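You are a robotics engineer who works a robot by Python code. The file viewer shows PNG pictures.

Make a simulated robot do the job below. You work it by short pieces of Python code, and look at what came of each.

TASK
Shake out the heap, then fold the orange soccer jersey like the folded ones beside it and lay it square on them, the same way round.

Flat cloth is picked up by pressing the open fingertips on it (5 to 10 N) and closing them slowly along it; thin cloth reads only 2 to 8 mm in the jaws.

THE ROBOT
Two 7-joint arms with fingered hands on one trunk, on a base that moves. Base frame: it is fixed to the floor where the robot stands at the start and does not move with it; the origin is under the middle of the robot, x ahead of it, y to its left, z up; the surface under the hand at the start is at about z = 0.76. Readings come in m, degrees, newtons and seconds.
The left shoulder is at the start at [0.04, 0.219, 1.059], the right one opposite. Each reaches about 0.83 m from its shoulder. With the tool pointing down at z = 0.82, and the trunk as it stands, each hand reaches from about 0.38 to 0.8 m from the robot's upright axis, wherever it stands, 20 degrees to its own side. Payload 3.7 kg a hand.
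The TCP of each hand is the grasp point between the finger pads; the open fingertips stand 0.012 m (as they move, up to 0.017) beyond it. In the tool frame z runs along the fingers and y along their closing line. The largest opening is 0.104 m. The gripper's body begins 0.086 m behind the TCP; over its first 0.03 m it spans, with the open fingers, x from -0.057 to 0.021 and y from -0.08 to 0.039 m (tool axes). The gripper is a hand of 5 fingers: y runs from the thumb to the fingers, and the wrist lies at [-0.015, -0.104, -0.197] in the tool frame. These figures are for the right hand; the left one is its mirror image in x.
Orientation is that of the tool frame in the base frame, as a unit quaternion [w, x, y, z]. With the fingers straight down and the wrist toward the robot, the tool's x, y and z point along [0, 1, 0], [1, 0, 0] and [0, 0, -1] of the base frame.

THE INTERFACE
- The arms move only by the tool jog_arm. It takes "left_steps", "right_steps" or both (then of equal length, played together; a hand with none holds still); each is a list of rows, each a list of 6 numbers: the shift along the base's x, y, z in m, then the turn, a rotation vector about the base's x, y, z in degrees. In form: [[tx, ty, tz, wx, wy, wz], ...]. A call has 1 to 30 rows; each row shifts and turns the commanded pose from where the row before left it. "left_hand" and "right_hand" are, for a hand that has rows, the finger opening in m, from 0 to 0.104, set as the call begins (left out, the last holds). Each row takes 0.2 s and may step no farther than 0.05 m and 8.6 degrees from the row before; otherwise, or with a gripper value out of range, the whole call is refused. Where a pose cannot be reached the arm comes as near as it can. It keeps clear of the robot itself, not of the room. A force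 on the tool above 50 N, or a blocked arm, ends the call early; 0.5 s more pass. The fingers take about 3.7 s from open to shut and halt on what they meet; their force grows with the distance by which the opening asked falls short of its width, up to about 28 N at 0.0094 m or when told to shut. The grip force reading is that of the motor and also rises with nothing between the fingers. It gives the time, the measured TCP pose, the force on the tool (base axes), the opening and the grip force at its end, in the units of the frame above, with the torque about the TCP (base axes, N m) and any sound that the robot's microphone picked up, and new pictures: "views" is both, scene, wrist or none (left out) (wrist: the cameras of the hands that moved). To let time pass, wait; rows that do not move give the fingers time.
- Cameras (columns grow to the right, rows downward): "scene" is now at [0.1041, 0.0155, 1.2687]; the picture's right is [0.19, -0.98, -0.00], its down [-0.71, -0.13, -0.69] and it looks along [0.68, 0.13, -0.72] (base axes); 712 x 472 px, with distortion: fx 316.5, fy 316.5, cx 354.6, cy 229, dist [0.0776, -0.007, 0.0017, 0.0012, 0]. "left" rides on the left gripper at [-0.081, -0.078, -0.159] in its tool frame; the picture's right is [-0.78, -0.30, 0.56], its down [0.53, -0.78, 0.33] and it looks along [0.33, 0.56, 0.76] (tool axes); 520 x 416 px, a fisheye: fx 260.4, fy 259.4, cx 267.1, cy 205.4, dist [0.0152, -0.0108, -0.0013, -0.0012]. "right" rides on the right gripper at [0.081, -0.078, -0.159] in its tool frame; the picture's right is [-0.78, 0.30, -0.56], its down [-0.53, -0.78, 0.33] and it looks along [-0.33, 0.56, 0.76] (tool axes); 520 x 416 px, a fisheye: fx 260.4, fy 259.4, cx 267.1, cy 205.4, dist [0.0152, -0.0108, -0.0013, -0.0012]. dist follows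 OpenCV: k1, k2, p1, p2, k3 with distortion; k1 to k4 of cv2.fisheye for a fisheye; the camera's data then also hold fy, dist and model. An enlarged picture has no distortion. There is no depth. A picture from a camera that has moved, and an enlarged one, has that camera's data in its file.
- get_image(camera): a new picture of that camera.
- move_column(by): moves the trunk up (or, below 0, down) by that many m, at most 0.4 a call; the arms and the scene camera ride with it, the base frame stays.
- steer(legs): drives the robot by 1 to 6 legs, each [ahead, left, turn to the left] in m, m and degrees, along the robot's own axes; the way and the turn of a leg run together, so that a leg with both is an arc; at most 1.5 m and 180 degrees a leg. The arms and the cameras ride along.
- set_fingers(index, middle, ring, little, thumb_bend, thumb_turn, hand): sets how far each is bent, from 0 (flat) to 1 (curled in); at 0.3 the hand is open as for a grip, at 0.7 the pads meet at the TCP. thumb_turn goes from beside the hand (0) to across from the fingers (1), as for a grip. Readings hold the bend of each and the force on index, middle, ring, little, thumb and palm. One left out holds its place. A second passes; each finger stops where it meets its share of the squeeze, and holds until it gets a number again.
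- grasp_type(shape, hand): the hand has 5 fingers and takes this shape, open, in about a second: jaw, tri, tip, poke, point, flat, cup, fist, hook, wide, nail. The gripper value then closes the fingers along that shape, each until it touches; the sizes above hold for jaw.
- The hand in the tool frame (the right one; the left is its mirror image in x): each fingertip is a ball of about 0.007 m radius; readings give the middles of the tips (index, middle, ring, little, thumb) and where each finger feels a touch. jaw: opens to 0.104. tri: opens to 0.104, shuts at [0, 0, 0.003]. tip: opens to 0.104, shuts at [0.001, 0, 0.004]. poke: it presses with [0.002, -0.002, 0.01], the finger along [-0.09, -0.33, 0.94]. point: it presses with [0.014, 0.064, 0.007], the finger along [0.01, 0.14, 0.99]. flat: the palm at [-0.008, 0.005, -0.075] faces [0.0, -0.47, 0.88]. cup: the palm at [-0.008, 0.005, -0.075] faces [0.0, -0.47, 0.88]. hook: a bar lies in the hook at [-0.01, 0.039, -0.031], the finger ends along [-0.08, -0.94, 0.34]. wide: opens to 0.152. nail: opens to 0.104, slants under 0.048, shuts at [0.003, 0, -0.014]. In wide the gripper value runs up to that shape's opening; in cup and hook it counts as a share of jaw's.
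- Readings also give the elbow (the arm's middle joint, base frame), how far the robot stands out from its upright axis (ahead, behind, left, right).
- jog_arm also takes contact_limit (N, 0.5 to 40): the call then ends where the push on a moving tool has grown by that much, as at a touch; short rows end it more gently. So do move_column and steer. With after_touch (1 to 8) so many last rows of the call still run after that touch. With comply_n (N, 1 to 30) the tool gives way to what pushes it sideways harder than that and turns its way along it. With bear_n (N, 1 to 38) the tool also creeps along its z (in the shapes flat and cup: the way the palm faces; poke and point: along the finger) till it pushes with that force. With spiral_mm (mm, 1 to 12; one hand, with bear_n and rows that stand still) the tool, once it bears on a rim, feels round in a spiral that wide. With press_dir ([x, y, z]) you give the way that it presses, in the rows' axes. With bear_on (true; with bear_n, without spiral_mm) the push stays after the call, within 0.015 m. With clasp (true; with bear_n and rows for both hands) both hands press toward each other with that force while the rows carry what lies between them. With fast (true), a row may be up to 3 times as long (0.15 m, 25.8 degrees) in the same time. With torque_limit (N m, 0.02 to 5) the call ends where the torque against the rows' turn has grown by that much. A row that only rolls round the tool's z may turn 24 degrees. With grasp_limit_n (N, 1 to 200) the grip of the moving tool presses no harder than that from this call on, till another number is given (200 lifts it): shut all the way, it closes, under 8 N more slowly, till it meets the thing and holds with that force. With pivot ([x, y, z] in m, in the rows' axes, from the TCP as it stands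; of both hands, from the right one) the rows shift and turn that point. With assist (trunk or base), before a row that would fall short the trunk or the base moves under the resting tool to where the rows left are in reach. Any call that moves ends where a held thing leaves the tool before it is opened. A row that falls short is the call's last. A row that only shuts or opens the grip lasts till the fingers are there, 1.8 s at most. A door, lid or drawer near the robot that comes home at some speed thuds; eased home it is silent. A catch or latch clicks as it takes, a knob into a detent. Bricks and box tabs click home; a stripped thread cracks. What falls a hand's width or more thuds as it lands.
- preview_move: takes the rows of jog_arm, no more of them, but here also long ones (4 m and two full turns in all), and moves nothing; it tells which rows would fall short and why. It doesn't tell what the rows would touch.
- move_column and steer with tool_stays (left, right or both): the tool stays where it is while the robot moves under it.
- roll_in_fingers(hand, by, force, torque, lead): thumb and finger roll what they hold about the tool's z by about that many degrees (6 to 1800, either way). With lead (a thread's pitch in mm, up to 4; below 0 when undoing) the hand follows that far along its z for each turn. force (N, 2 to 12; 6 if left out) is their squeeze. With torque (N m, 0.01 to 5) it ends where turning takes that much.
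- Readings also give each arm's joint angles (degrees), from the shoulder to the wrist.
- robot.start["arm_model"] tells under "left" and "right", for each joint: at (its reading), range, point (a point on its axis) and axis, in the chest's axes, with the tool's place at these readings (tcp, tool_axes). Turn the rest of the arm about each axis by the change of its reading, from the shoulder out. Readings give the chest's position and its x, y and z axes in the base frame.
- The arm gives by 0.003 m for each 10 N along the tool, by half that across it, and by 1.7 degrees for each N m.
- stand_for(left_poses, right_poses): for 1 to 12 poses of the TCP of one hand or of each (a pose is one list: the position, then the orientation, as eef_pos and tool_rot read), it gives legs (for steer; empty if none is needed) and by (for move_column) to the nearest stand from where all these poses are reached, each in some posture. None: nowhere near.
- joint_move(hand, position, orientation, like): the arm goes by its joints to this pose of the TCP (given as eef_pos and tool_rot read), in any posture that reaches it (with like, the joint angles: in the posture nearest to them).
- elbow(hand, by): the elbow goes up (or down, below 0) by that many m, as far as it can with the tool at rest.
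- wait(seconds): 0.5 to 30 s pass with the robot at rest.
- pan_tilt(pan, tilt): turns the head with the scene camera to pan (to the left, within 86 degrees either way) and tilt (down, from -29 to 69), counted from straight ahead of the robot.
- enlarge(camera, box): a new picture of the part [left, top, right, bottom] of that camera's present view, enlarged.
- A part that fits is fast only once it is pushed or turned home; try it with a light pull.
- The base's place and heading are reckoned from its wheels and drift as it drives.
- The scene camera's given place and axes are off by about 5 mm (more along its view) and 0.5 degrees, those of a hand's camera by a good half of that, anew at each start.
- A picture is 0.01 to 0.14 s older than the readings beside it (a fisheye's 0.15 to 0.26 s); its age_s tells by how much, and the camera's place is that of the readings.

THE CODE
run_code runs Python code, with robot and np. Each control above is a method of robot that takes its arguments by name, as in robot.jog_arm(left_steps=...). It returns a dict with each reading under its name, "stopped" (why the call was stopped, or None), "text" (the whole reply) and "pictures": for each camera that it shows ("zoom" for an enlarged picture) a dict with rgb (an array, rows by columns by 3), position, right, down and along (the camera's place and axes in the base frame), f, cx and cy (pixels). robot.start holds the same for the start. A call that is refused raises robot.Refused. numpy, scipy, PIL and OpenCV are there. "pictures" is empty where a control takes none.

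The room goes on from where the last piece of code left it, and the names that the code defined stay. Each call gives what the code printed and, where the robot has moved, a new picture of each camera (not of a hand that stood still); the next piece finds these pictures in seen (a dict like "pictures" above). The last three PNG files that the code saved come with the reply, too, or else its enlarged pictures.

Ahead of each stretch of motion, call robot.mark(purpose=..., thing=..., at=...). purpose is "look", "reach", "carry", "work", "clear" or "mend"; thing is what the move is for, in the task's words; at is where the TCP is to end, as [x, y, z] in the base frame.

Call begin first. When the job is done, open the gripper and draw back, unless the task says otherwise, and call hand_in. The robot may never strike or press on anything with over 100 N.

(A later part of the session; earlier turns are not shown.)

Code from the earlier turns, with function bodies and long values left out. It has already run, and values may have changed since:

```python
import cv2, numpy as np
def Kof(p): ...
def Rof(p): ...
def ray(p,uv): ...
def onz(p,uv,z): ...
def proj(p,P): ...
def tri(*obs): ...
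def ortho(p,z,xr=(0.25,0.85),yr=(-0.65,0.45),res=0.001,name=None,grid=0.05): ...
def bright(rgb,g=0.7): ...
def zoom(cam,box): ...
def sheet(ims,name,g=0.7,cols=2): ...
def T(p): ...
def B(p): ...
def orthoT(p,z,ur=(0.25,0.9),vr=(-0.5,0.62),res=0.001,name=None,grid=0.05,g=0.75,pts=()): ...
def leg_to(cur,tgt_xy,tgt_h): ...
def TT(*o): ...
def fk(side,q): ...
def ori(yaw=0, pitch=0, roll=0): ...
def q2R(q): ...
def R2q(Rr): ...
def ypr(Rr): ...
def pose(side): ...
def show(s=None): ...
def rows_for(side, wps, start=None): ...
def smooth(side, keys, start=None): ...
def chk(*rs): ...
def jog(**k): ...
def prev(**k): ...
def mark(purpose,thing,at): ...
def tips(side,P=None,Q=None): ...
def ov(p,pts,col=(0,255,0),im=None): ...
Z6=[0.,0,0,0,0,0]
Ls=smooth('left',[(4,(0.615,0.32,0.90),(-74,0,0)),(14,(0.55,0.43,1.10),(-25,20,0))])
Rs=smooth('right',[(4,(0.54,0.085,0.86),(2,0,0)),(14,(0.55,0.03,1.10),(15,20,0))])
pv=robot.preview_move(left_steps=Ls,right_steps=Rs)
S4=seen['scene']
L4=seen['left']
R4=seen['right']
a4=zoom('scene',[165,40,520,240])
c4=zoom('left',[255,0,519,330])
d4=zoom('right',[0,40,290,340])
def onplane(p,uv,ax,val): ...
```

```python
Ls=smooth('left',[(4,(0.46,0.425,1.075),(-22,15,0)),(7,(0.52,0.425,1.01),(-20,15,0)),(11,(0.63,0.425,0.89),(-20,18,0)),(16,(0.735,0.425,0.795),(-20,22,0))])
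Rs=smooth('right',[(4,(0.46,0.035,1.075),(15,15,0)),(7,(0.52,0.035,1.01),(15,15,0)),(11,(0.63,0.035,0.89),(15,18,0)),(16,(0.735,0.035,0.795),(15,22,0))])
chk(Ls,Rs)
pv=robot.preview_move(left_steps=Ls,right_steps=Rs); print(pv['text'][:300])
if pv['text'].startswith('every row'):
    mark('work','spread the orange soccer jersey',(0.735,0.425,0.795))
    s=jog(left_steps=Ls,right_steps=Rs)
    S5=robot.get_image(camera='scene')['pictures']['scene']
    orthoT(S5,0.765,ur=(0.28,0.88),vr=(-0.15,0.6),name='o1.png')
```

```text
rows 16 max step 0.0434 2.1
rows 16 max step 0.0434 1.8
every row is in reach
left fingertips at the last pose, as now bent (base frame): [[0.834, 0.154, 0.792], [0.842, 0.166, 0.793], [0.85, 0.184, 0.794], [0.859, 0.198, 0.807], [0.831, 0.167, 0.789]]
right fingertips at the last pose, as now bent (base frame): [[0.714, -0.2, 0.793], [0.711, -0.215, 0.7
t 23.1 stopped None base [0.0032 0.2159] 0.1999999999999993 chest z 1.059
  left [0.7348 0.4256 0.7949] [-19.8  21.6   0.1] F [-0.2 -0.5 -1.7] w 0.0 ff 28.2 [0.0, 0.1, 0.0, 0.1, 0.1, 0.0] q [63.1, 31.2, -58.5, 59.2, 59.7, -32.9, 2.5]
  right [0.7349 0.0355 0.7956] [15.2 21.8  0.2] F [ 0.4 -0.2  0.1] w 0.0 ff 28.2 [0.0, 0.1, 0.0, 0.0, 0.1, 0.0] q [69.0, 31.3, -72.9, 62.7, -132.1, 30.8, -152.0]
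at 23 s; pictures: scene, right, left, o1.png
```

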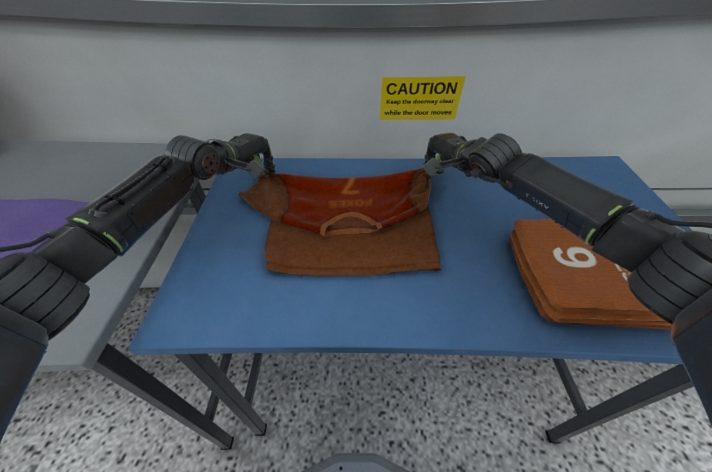

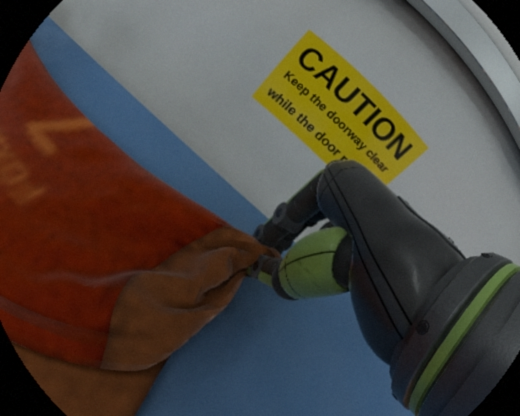

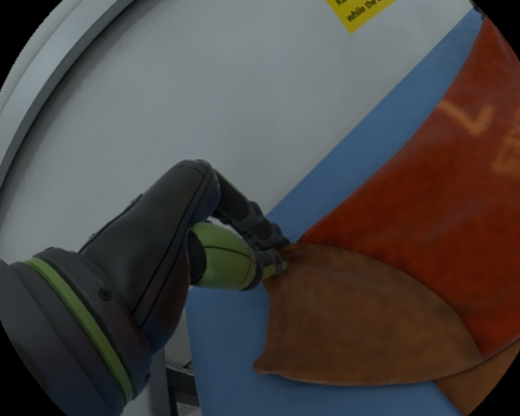

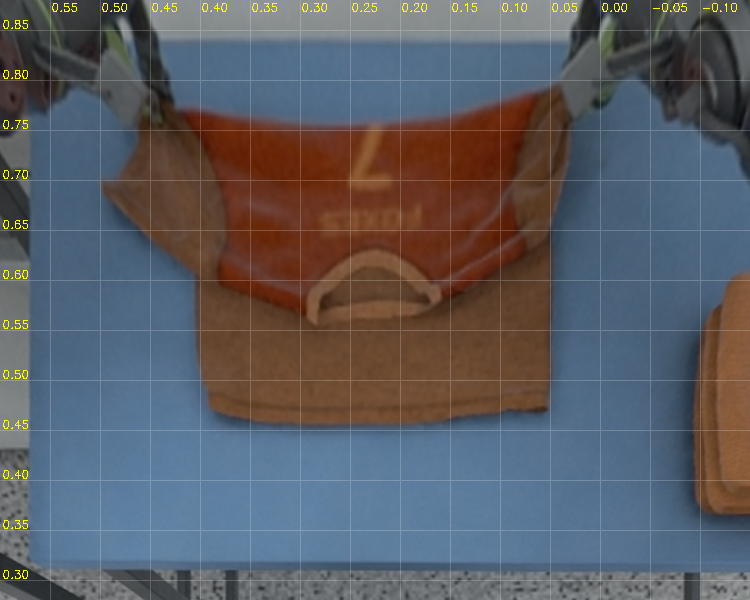

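```python
mark('clear','cuffs of the orange soccer jersey',(0.73,0.43,0.85))
Ls=smooth('left',[(4,(0.735,0.425,0.793),None),(8,(0.735,0.435,0.85),None)])
Rs=smooth('right',[(4,(0.735,0.03,0.793),None),(8,(0.735,0.015,0.85),None)])
s=jog(left_steps=Ls,right_steps=Rs,left_hand=0.038,right_hand=0.038)
mark('reach','hem corners of the orange soccer jersey',(0.482,0.372,0.80))
Ls=smooth('left',[(5,(0.60,0.40,0.86),(-10,12,0)),(10,(0.483,0.372,0.80),(0,3,0))])
Rs=smooth('right',[(5,(0.60,0.045,0.86),(8,12,0)),(10,(0.483,0.071,0.80),(0,3,0))])
chk(Ls,Rs)
pv=robot.preview_move(left_steps=Ls,right_steps=Rs); print(pv['text'][:300])
if pv['text'].startswith('every row'):
    s=jog(left_steps=Ls,right_steps=Rs)
    c3=zoom('left',[220,170,380,330]); d3=zoom('right',[150,170,310,330])
    gl=tips('left',(0.483,0.372,0.772)); gr=tips('right',(0.483,0.071,0.772))
    sheet([ov(c3,gl),ov(d3,gr)],'a.png',0.65,cols=2)
```

```text
t 25.9 stopped None base [0.0032 0.2159] 0.1999999999999993 chest z 1.058
  left [0.7351 0.4344 0.85  ] [-19.7  21.7   0.2] F [ 0.4 -0.7 -1. ] w 0.0389 ff 0.1 [0.1, 0.1, 0.0, 0.1, 0.0, 0.0] q [68.3, 33.8, -58.9, 62.5, 61.8, -38.6, 3.9]
  right [0.7356 0.0143 0.8495] [15.2 22.4  0.1] F [ 0.6 -0.2  0. ] w 0.0391 ff 0.1 [0.0, 0.0, 0.0, 0.1, 0.0, 0.1] q [74.1, 35.1, -72.6, 66.0, -125.7, 34.9, -155.9]
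rows 10 max step 0.0298 2.8
rows 10 max step 0.0298 2.6
every row is in reach
left fingertips at the last pose, as now bent (base frame): [[0.601, 0.18, 0.798], [0.608, 0.196, 0.799], [0.613, 0.211, 0.802], [0.618, 0.225, 0.814], [0.553, 0.203, 0.796]]
right fingertips at the last pose, as now bent (base frame): [[0.507, -0.093, 0.798], [0.501, -0.109, 0
t 29.1 stopped None base [0.0032 0.2159] 0.1999999999999993 chest z 1.0589
  left [0.4838 0.3718 0.8009] [ 0.1  3.2 -0.5] F [-0.  -0.2  0. ] w 0.0389 ff 0.1 [0.0, 0.0, 0.0, 0.0, 0.0, 0.0] q [55.3, 44.9, -62.5, 121.3, 33.2, -86.3, 65.1]
  right [0.4819 0.0708 0.8007] [ 0.   2.9 -0.3] F [-0.1  0.2  0.3] w 0.0391 ff 0.0 [0.1, 0.0, 0.0, 0.0, 0.0, 0.1] q [67.0, 45.9, -76.5, 121.2, -143.6, 83.3, -106.7]
at 29 s; pictures: scene, right, left, a.png
```

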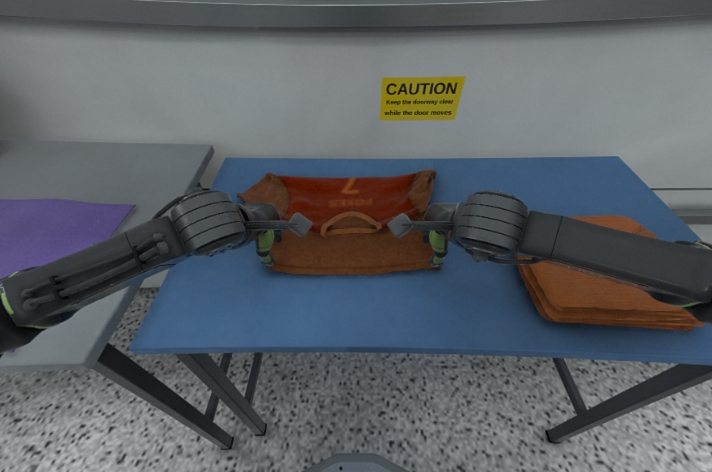

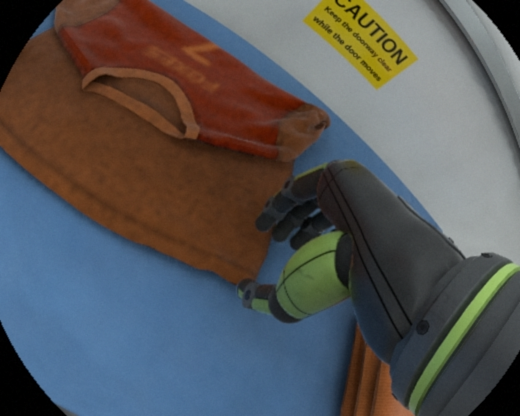

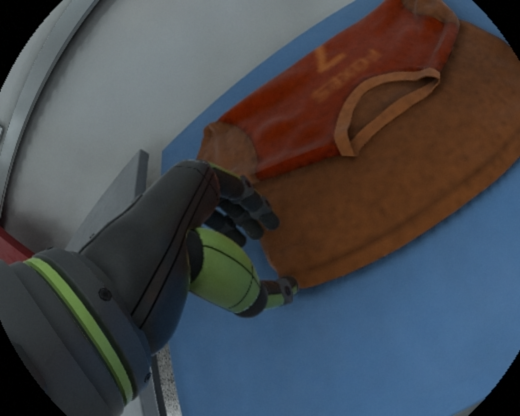

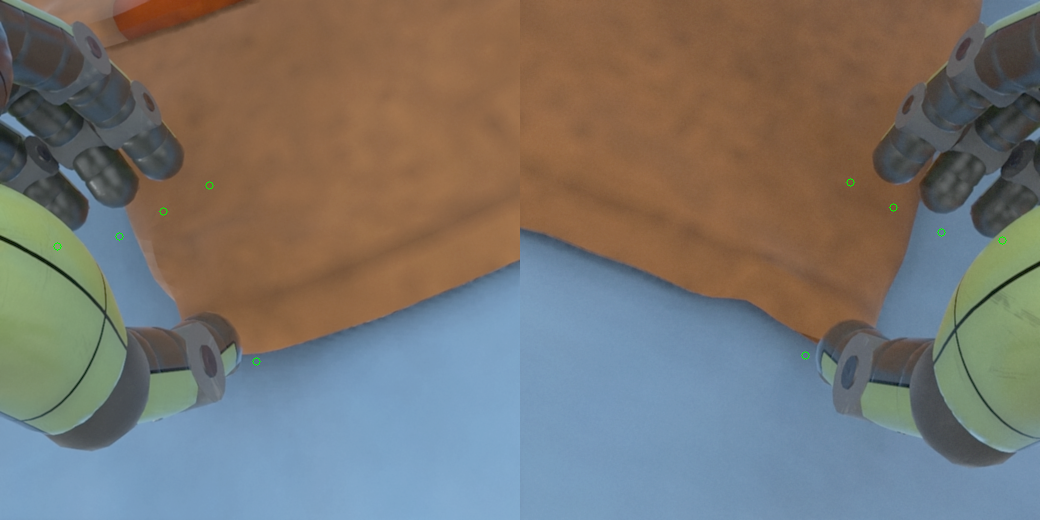

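```python
mark('reach','hem corners of the orange soccer jersey',(0.480,0.372,0.771))
Ls=smooth('left',[(3,(0.480,0.372,0.773),(0,3,0))])
Rs=smooth('right',[(3,(0.481,0.071,0.773),(0,3,0))])
s=jog(left_steps=Ls,right_steps=Rs)
s=jog(left_steps=[Z6]*3,right_steps=[Z6]*3,bear_n=7)
s=jog(left_steps=[Z6]*10,right_steps=[Z6]*10,bear_n=7,left_hand=0,right_hand=0)
print(s['text'])
c3=zoom('left',[220,190,360,330]); d3=zoom('right',[170,190,310,330])
sheet([c3['rgb'],d3['rgb']],'a.png',0.65,cols=2)
```

```text
t 30.7 stopped None base [0.0032 0.2159] 0.1999999999999993 chest z 1.0578
  left [0.4799 0.3722 0.7738] [0.  3.1 0. ] F [-0.6 -0.1  2.5] w 0.0391 ff 0.0 [0.0, 0.0, 0.0, 0.0, 2.7, 0.0] q [53.4, 45.3, -65.4, 120.5, 30.0, -83.6, 66.6]
  right [0.4823 0.0709 0.7725] [-0.1  2.7  0.3] F [ 0.3 -0.1  0.2] w 0.0391 ff 0.0 [0.1, 0.0, 0.0, 0.0, 0.0, 0.0] q [64.0, 45.9, -78.1, 119.5, -147.0, 80.0, -105.8]
t 31.6 stopped None base [0.0032 0.2159] 0.1999999999999993 chest z 1.0578
  left [0.4794 0.372  0.7736] [ 0.   3.  -0.1] F [-1.   0.3  6.9] w 0.0394 ff 0.0 [0.0, 0.1, 0.1, 0.1, 7.0, 0.1] q [53.3, 45.2, -65.4, 120.3, 30.0, -83.4, 66.5]
  right [0.4823 0.0715 0.7722] [-0.1  2.8  0.5] F [-0.  -0.9  8.1] w 0.0396 ff 0.0 [0.0, 0.1, 0.0, 0.0, 8.2, 0.0] q [63.9, 45.8, -78.1, 119.2, -147.1, 79.6, -105.8]
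t 36.4 stopped None base [0.0032 0.2159] 0.1999999999999993 chest z 1.0577
  left [0.4805 0.3729 0.773 ] [0.1 3.4 0.1] F [-0.3 -0.2  7.1] w 0.0 ff 28.3 [0.1, 0.0, 0.0, 0.1, 0.1, 0.0] q [53.1, 45.2, -65.4, 120.3, 29.4, -83.3, 66.5]
  right [0.4831 0.0717 0.7712] [0.  3.1 0.3] F [-0.8 -0.4  6.7] w 0.0 ff 27.9 [0.2, 0.0, 0.0, 0.0, 1.2, 0.0] q [63.8, 45.7, -78.3, 119.2, -147.5, 79.6, -105.7]
t: 36.4
left_eef_pos: [0.5757, 0.1962, 0.773]
left_tool_rot: [0.024, 0.813, 0.581, 0.018]
left_ft_force: [-0.4, -0.1, 7.1]
left_mean force: [-0.04, -0.02, 7.11]
left_wrist_torque: [0.13, -0.01, 0.04]
left_grip_width: 0.0
left_finger_force: 28.3
left_shape: jaw
left_bend: [0.71, 0.72, 0.72, 0.72, 0.63, 1.0]
left_finger forces: [0.1, 0.0, 0.0, 0.1, 0.1, 0.0]
left_fingertips: [[-0.0063, -0.0002, 0.0033], [0.0102, -0.0002, 0.0029], [0.027, -0.0002, 0.0017], [0.0418, 0.0005, -0.0123], [-0.0007, -0.0143, 0.0018]]
left_joint angles: [53.1, 45.2, -65.4, 120.3, 29.4, -83.3, 66.5]
left_elbow: [0.434, 0.5361, 0.9229]
right_eef_pos: [0.4801, -0.0895, 0.7712]
right_tool_rot: [0.02, 0.814, 0.581, 0.018]
right_ft_force: [-0.9, -0.1, 6.7]
right_mean force: [-0.56, -0.02, 6.98]
right_wrist_torque: [0.0, 0.03, 0.04]
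right_grip_width: 0.0
right_finger_force: 27.9
right_shape: jaw
right_bend: [0.71, 0.72, 0.72, 0.72, 0.63, 1.0]
right_finger forces: [0.2, 0.0, 0.0, 0.0, 1.2, 0.0]
right_fingertips: [[0.0057, -0.0002, 0.0032], [-0.0113, -0.0011, 0.0025], [-0.0292, -0.0007, -0.0002], [-0.0431, 0.0016, -0.0132], [0.0009, -0.0152, 0.0016]]
right_touch: [-, -, -, -, [0.0051, -0.0188, 0.0113]]
right_joint angles: [63.8, 45.7, -78.3, 119.2, -147.5, 79.6, -105.7]
right_elbow: [0.1721, -0.2869, 0.958]
left joints allow a turn about the tool's z of: [230.0, -100.0]
right joints allow a turn about the tool's z of: [300.0, -50.0]
trunk travel left (down, up): [-0.296, 0.175]
robot x, y, heading: [0.0733, 0.2031, -18.8]
stands out: [0.52, 0.4, 0.5, 0.5]
chest position: [0.073, 0.2038, 1.0577]
chest axes: [[0.946, -0.3242, 0.0], [0.3242, 0.946, 0.0], [0.0, 0.0, 1.0]]
head pan, tilt: [0.1, 46.9]
at 36 s; pictures: scene, right, left, a.png
```

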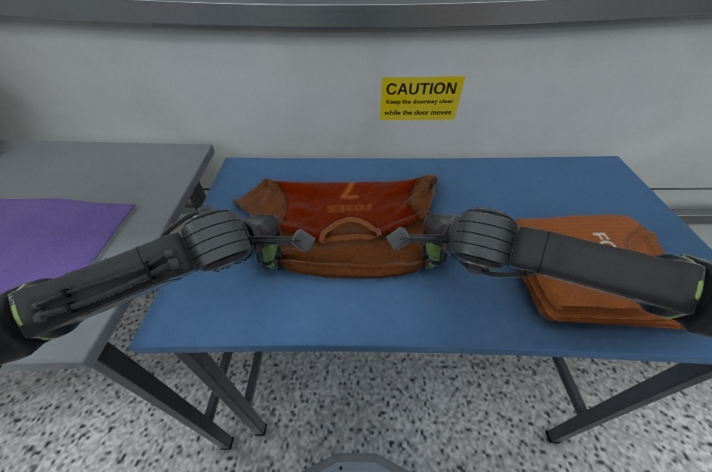

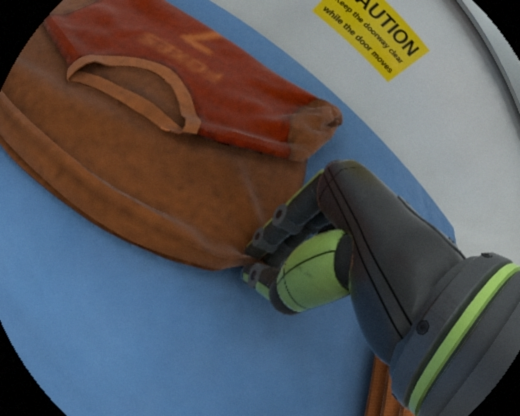

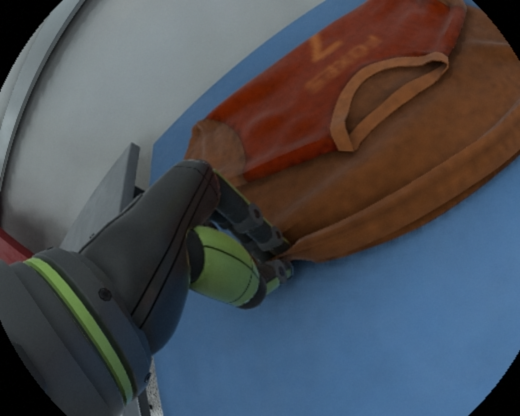

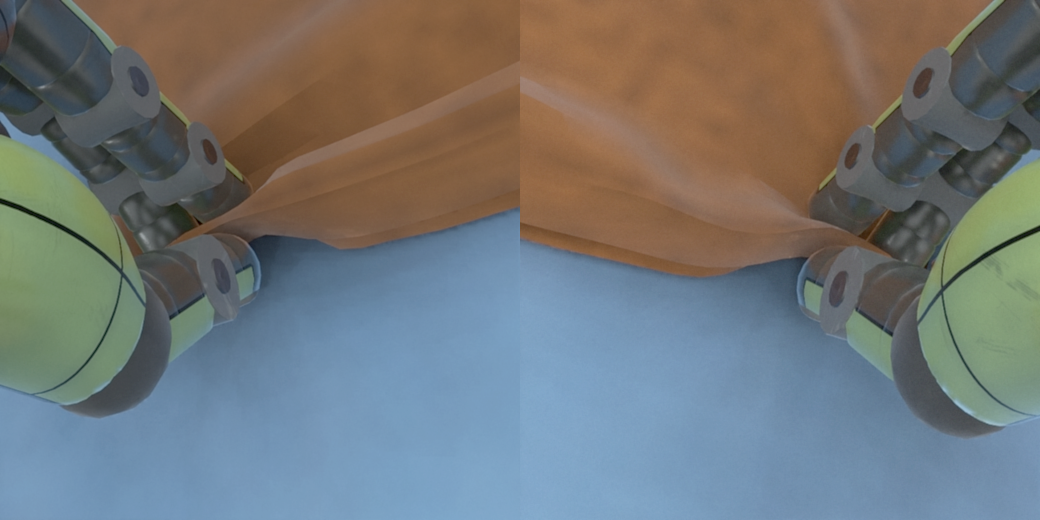

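```python
Ls=smooth('left',[(4,(0.50,0.372,0.86),(0,6,0)),(10,(0.55,0.372,1.10),(-5,28,0)),(17,(0.57,0.372,1.30),(-8,50,0))])
Rs=smooth('right',[(4,(0.50,0.072,0.86),(0,6,0)),(10,(0.55,0.072,1.10),(5,28,0)),(17,(0.57,0.072,1.30),(8,50,0))])
chk(Ls,Rs)
pv=robot.preview_move(left_steps=Ls,right_steps=Rs); print(pv['text'][:300])
if pv['text'].startswith('every row'):
    mark('work','shake out the orange soccer jersey',(0.57,0.372,1.30))
    s=jog(left_steps=Ls,right_steps=Rs)
```

```text
rows 17 max step 0.0457 4.6
rows 17 max step 0.0456 4.6
every row is in reach
left fingertips at the last pose, as now bent (base frame): [[0.659, 0.16, 1.293], [0.665, 0.174, 1.292], [0.672, 0.19, 1.295], [0.67, 0.208, 1.304], [0.652, 0.169, 1.283]]
right fingertips at the last pose, as now bent (base frame): [[0.565, -0.112, 1.294], [0.56, -0.129, 1.29
t 40.9 stopped None base [0.0032 0.2159] 0.1999999999999993 chest z 1.0576
  left [0.5693 0.3714 1.2949] [-8.4 49.9  0.3] F [ 0.3 -0.9 -2.3] w 0.0 ff 28.3 [0.0, 0.0, 0.0, 0.0, 0.1, 0.1] q [99.9, 33.8, -43.1, 100.3, 39.6, -81.3, 40.0]
  right [0.5691 0.0716 1.2951] [ 7.8 49.9 -0.3] F [ 0.5 -0.2 -0.8] w 0.0 ff 27.3 [0.0, 0.0, 0.0, 0.0, 0.0, 0.1] q [107.6, 37.5, -55.1, 100.3, -136.6, 76.9, -132.5]
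at 41 s; pictures: scene, right, left
```

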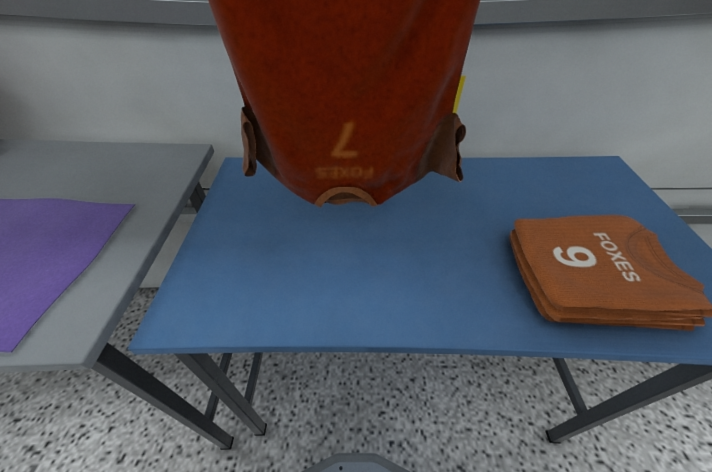

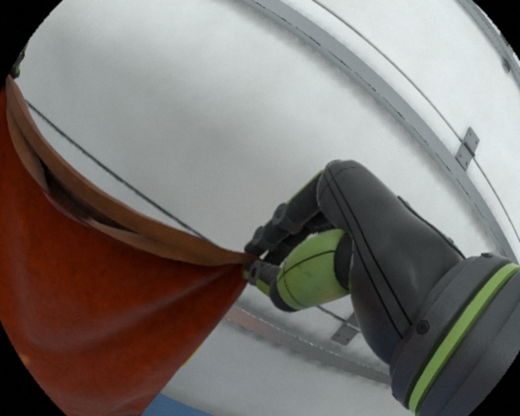

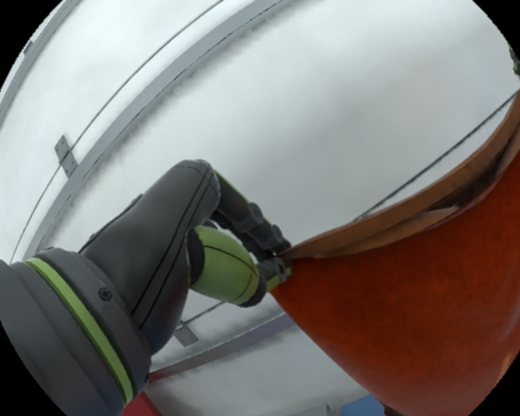

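```python
S6=robot.get_image(camera='scene')['pictures']['scene']
a6=zoom('scene',[220,70,490,220])
c6=zoom('left',[300,250,519,415]); d6=zoom('right',[0,250,250,415])
sheet([a6['rgb'],c6['rgb'],d6['rgb']],'a.png',0.55,cols=2)
for n,uv in [('collarL',(316,205)),('collarR',(376,205)),('cuffL low',(246,176)),('cuffR low',(461,180)),('cuffL hi',(244,108)),('cuffR hi',(456,114))]:
    print(n,onplane(S6,uv,0,0.56))
```

```text
collarL [0.56   0.2931 0.8484]
collarR [0.56   0.1768 0.8487]
cuffL low [0.56   0.4102 0.9172]
cuffR low [0.56   0.0289 0.9091]
cuffL hi [0.56   0.3811 1.0411]
cuffR hi [0.56   0.0673 1.0324]
at 42 s; pictures: a.png
```

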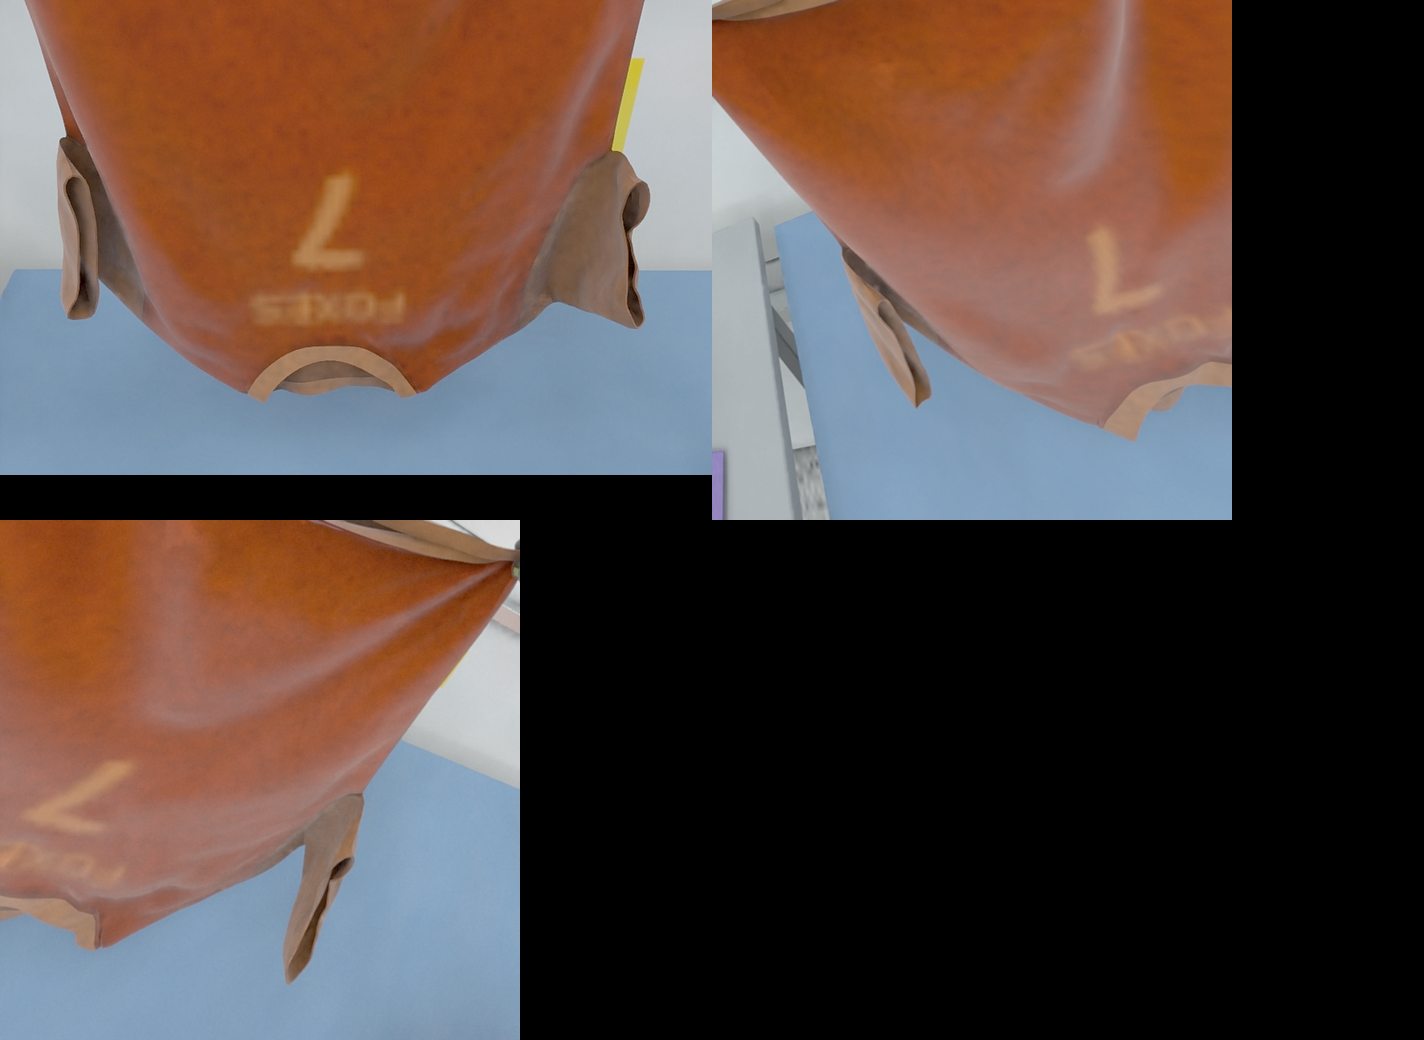

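```python
print('L apex',TT((a6,(80,320)),(c6,(207,406))),'L pit',TT((a6,(65,138)),(c6,(134,250))))
print('R apex',TT((a6,(640,327)),(d6,(289,463))),'R pit',TT((a6,(617,151)),(d6,(357,274))))
def trow(du,dv,dz,pitch=0):
    return [float(x) for x in np.r_[B([du,dv,dz]),B([0,-pitch,0])]]
def shake(sg):
    return [trow(0.04,0.004*sg,0.09,6),Z6,trow(-0.07,0,-0.125,-12),trow(0.07,0,0.125,12),Z6,trow(-0.07,0,-0.125,-12),trow(0.0,0,0.035,6),Z6,Z6]
Ls=shake(1);Rs=shake(-1)
pv=robot.preview_move(left_steps=Ls,right_steps=Rs); print(pv['text'][:300])
if pv['text'].startswith('every row'):
    mark('work','shake out the orange soccer jersey',(0.54,0.376,1.295))
    s=jog(left_steps=Ls,right_steps=Rs,fast=True)
```

```text
L apex (array([0.5585, 0.4036, 0.9162]), [0.0017, 0.0017]) L pit (array([0.5888, 0.3886, 1.0285]), [0.0022, 0.0022])
R apex (array([0.5303, 0.0382, 0.9336]), [0.0011, 0.0011]) R pit (array([0.5771, 0.0655, 1.0266]), [0.0004, 0.0004])
every row is in reach
left fingertips at the last pose, as now bent (base frame): [[0.633, 0.171, 1.294], [0.639, 0.187, 1.293], [0.645, 0.203, 1.295], [0.643, 0.221, 1.304], [0.626, 0.182, 1.284]]
right fingertips at the last pose, as now bent (base frame): [[0.537, -0.107, 1.294], [0.532, -0.123, 
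t 44.8 stopped None base [0.0032 0.2159] 0.1999999999999993 chest z 1.0578
  left [0.5396 0.376  1.2947] [-7.8 50.   0.1] F [ 0.2 -1.3 -2.3] w 0.0 ff 28.2 [0.1, 0.0, 0.1, 0.1, 0.0, 0.1] q [100.8, 36.2, -42.4, 105.9, 41.4, -85.3, 42.6]
  right [0.5394 0.0674 1.2949] [ 8.  49.9 -0.2] F [ 0.7 -0.3 -1.1] w 0.0 ff 28.0 [0.1, 0.0, 0.0, 0.1, 0.0, 0.0] q [108.2, 39.8, -53.3, 105.8, -134.7, 80.8, -130.8]
at 45 s; pictures: scene, right, left
```

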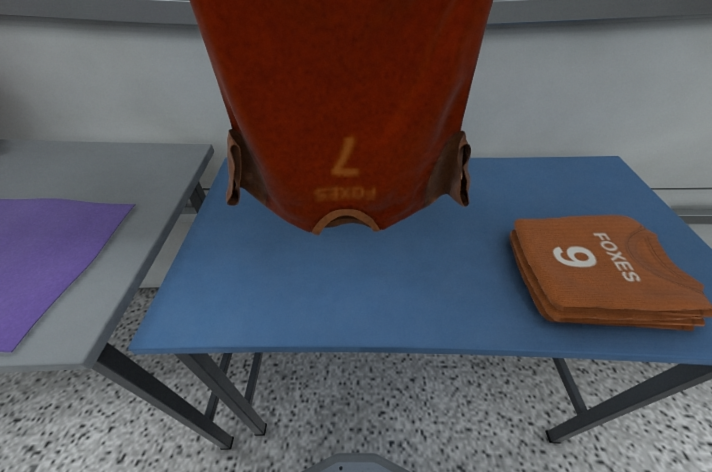

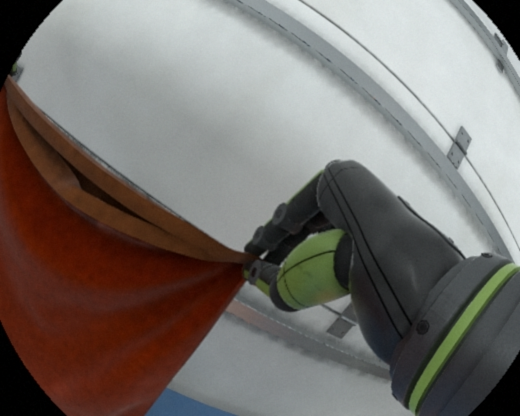

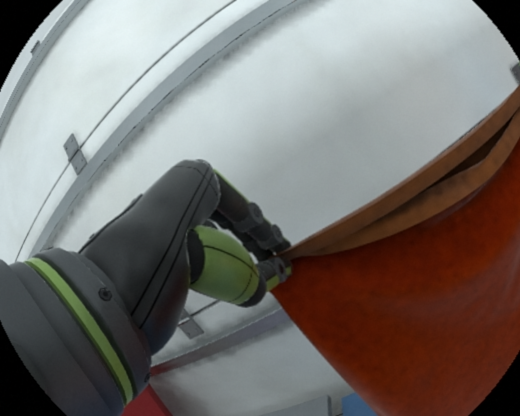

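```python
vc=0.228
def sym(keys,half_yaw=True):
    L=smooth('left',[(n,(u,vc+h,z),(-y,p,0)) for n,u,h,z,y,p in keys])
    Rr=smooth('right',[(n,(u,vc-h,z),(y,p,0)) for n,u,h,z,y,p in keys])
    return L,Rr
keys=[(10,0.815,0.154,1.245,8,55),(14,0.775,0.154,1.185,8,50),(19,0.63,0.154,1.065,8,35),(24,0.48,0.154,0.915,12,15),(30,0.352,0.154,0.783,20,0)]
Ls,Rs=sym(keys); chk(Ls,Rs)
pv=robot.preview_move(left_steps=Ls,right_steps=Rs); print(pv['text'])
```

```text
rows 30 max step 0.0518 4.5
rows 30 max step 0.0518 4.5
every row is in reach
left fingertips at the last pose, as now bent (base frame): [[0.454, 0.24, 0.779], [0.462, 0.254, 0.778], [0.474, 0.268, 0.782], [0.484, 0.278, 0.796], [0.446, 0.254, 0.781]]
right fingertips at the last pose, as now bent (base frame): [[0.359, -0.038, 0.78], [0.356, -0.055, 0.78], [0.357, -0.072, 0.784], [0.359, -0.087, 0.796], [0.344, -0.043, 0.782]]
at 49 s; pictures: scene
```

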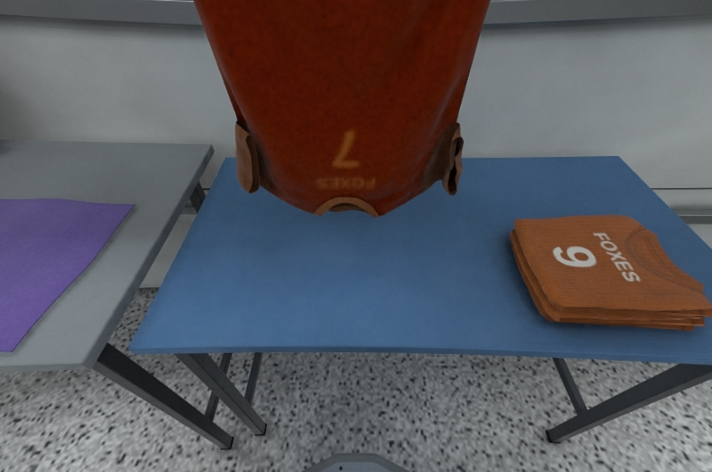

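```python
keys=[(12,0.82,0.154,1.25,8,55),(16,0.785,0.154,1.195,8,52),(22,0.68,0.154,1.135,8,42)]
Ls,Rs=sym(keys); chk(Ls,Rs)
mark('work','spread the orange soccer jersey',(0.68,vc+0.154,1.135))
s=jog(left_steps=Ls,right_steps=Rs)
a7=zoom('scene',[240,70,470,220])
c7=zoom('left',[280,230,519,415]); d7=zoom('right',[0,230,260,415])
sheet([a7['rgb'],c7['rgb'],d7['rgb']],'a.png',0.55,cols=2)
```

```text
rows 22 max step 0.0454 2.1
rows 22 max step 0.0454 2.1
t 54.7 stopped None base [0.0032 0.2159] 0.1999999999999993 chest z 1.0573
  left [0.6788 0.3825 1.1351] [-8.3 41.8  0.5] F [ 0.8 -1.1 -1.8] w 0.0 ff 28.0 [0.0, 0.1, 0.0, 0.1, 0.0, 0.0] q [82.2, 33.2, -47.1, 91.1, 32.8, -64.7, 37.2]
  right [0.6792 0.074  1.1365] [ 8.1 41.8  0. ] F [ 0.6 -0.1 -0.9] w 0.0 ff 27.9 [0.0, 0.1, 0.0, 0.1, 0.0, 0.1] q [95.9, 37.1, -68.8, 90.7, -142.6, 58.6, -128.1]
at 55 s; pictures: scene, right, left, a.png
```

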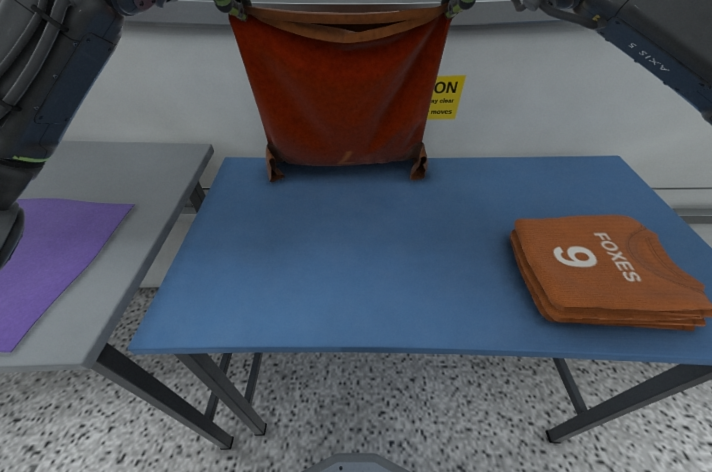

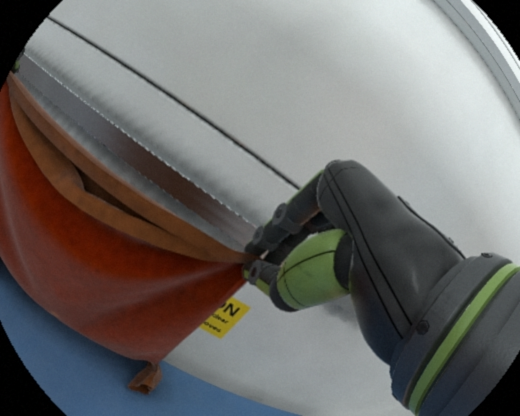

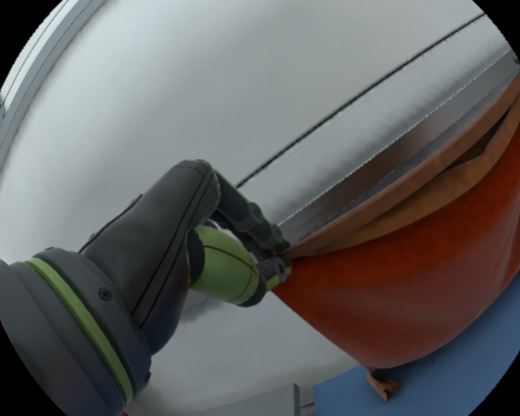

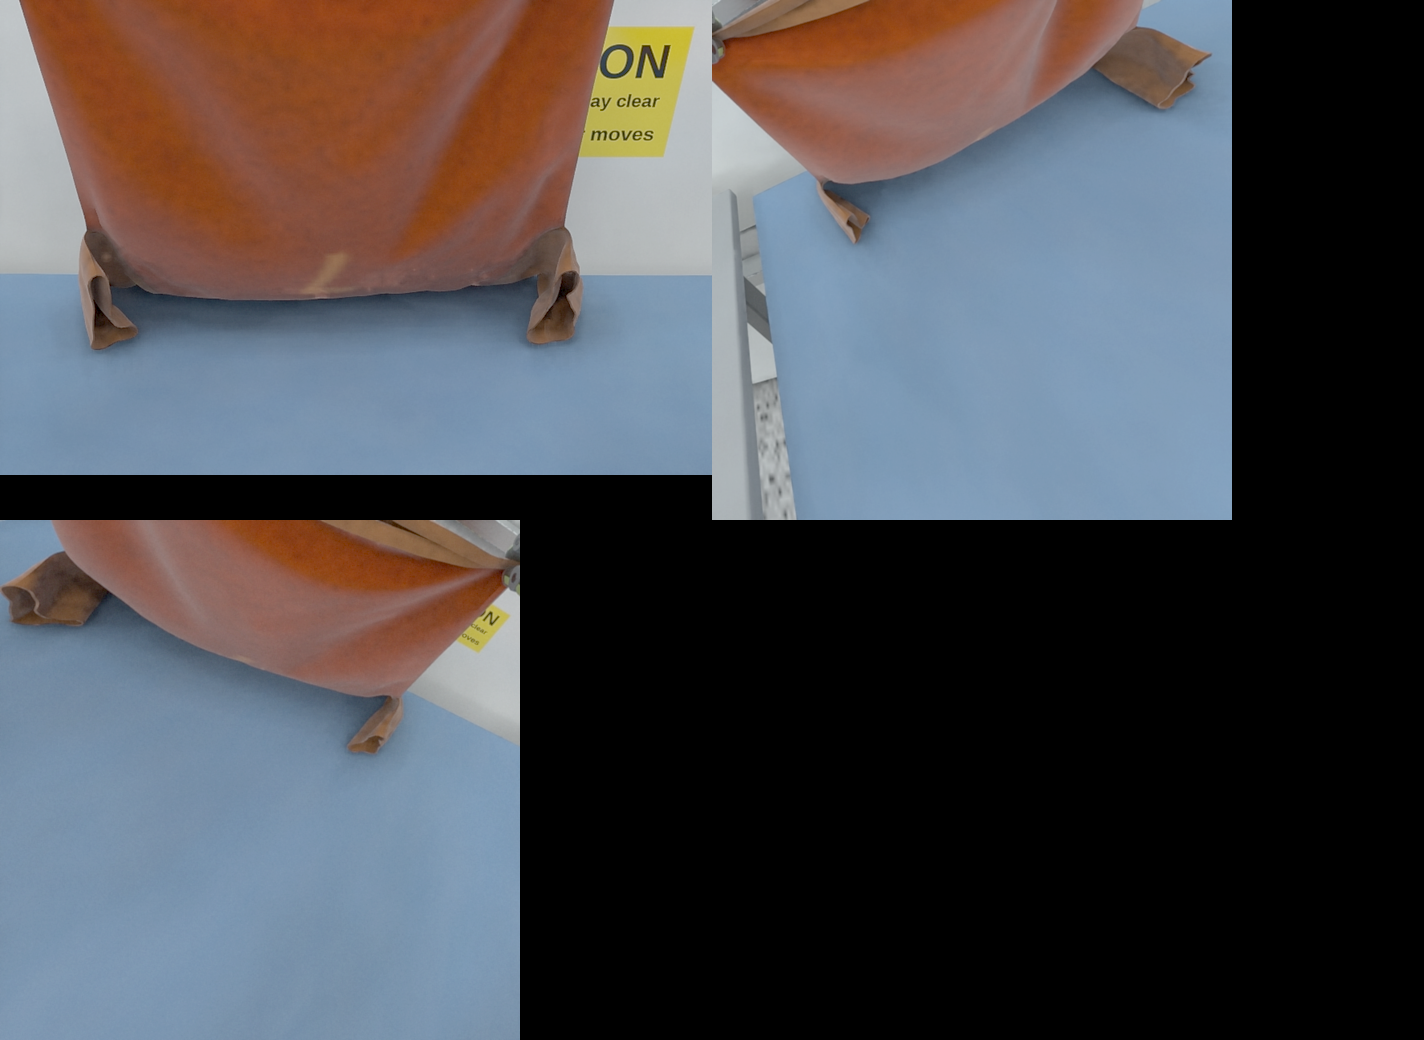

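```python
keys=[(6,0.64,0.154,1.26,8,45),(13,0.44,0.154,1.255,15,38),(17,0.47,0.154,1.195,14,38),(22,0.59,0.154,1.11,10,32),(29,0.76,0.154,0.955,8,30)]
Ls,Rs=sym(keys); chk(Ls,Rs)
pv=robot.preview_move(left_steps=Ls,right_steps=Rs); print(pv['text'][:300])
if pv['text'].startswith('every row'):
    mark('mend','sleeves of the orange soccer jersey',(0.76,vc+0.154,0.955))
    s=jog(left_steps=Ls,right_steps=Rs)
    a7=zoom('scene',[200,130,510,330])
    sheet([a7['rgb']],'a.png',0.6,cols=1)
```

```text
rows 29 max step 0.04 2.1
rows 29 max step 0.04 2.1
every row is in reach
left fingertips at the last pose, as now bent (base frame): [[0.844, 0.105, 0.953], [0.85, 0.12, 0.951], [0.856, 0.137, 0.954], [0.858, 0.153, 0.967], [0.834, 0.117, 0.947]]
right fingertips at the last pose, as now bent (base frame): [[0.748, -0.172, 0.952], [0.742, -0.188, 0.
t 61.8 stopped None base [0.0032 0.2159] 0.1999999999999993 chest z 1.0596
  left [0.7605 0.3815 0.9548] [-8.3 30.  -0.2] F [ 0.5 -1.1 -1.5] w 0.0 ff 27.8 [0.1, 0.1, 0.0, 0.0, 0.0, 0.0] q [72.4, 25.0, -51.7, 67.5, 32.9, -48.7, 29.7]
  right [0.76   0.075  0.9543] [ 8.2 30.2  0.1] F [ 0.3 -0.3 -0.4] w 0.0 ff 28.0 [0.1, 0.0, 0.1, 0.0, 0.0, 0.1] q [83.9, 27.8, -75.6, 67.8, -142.7, 43.2, -132.8]
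at 62 s; pictures: scene, right, left, a.png
```

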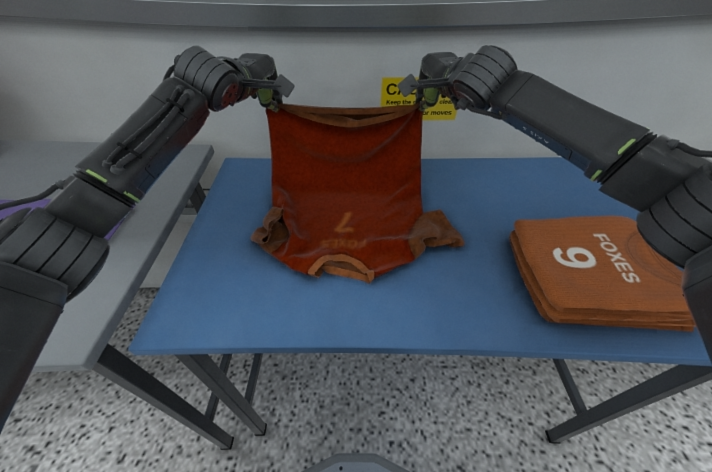

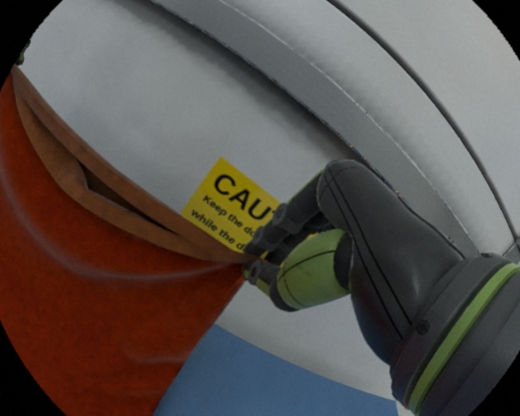

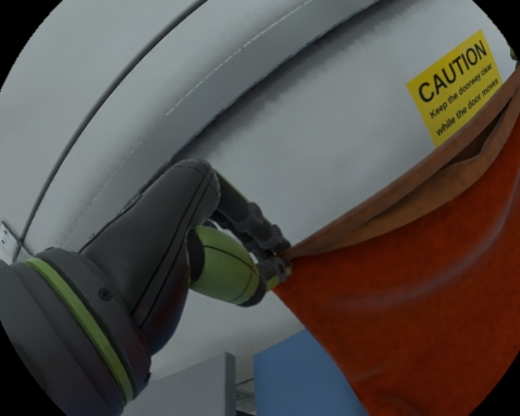

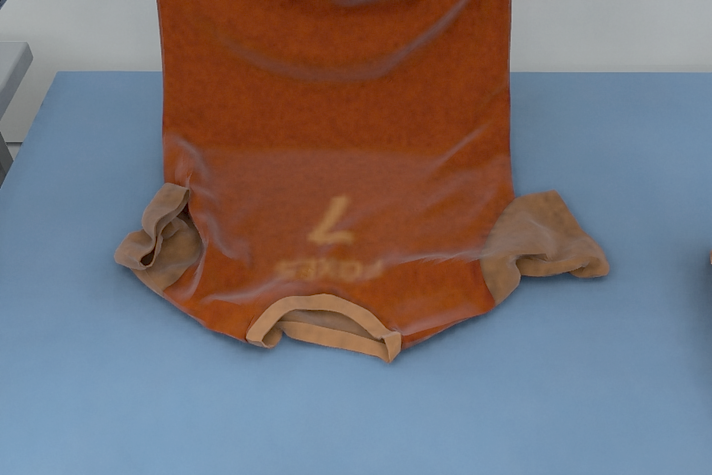

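```python
a8=zoom('scene',[240,195,330,275]); b8=zoom('scene',[390,195,480,275])
c8=zoom('left',[300,330,519,415])
sheet([a8['rgb'],b8['rgb'],c8['rgb']],'a.png',0.55,cols=2)
S8=robot.get_image(camera='scene')['pictures']['scene']
orthoT(S8,0.765,ur=(0.28,0.88),vr=(-0.15,0.6),name='o1.png');
```

```text
at 63 s; pictures: a.png, o1.png
```

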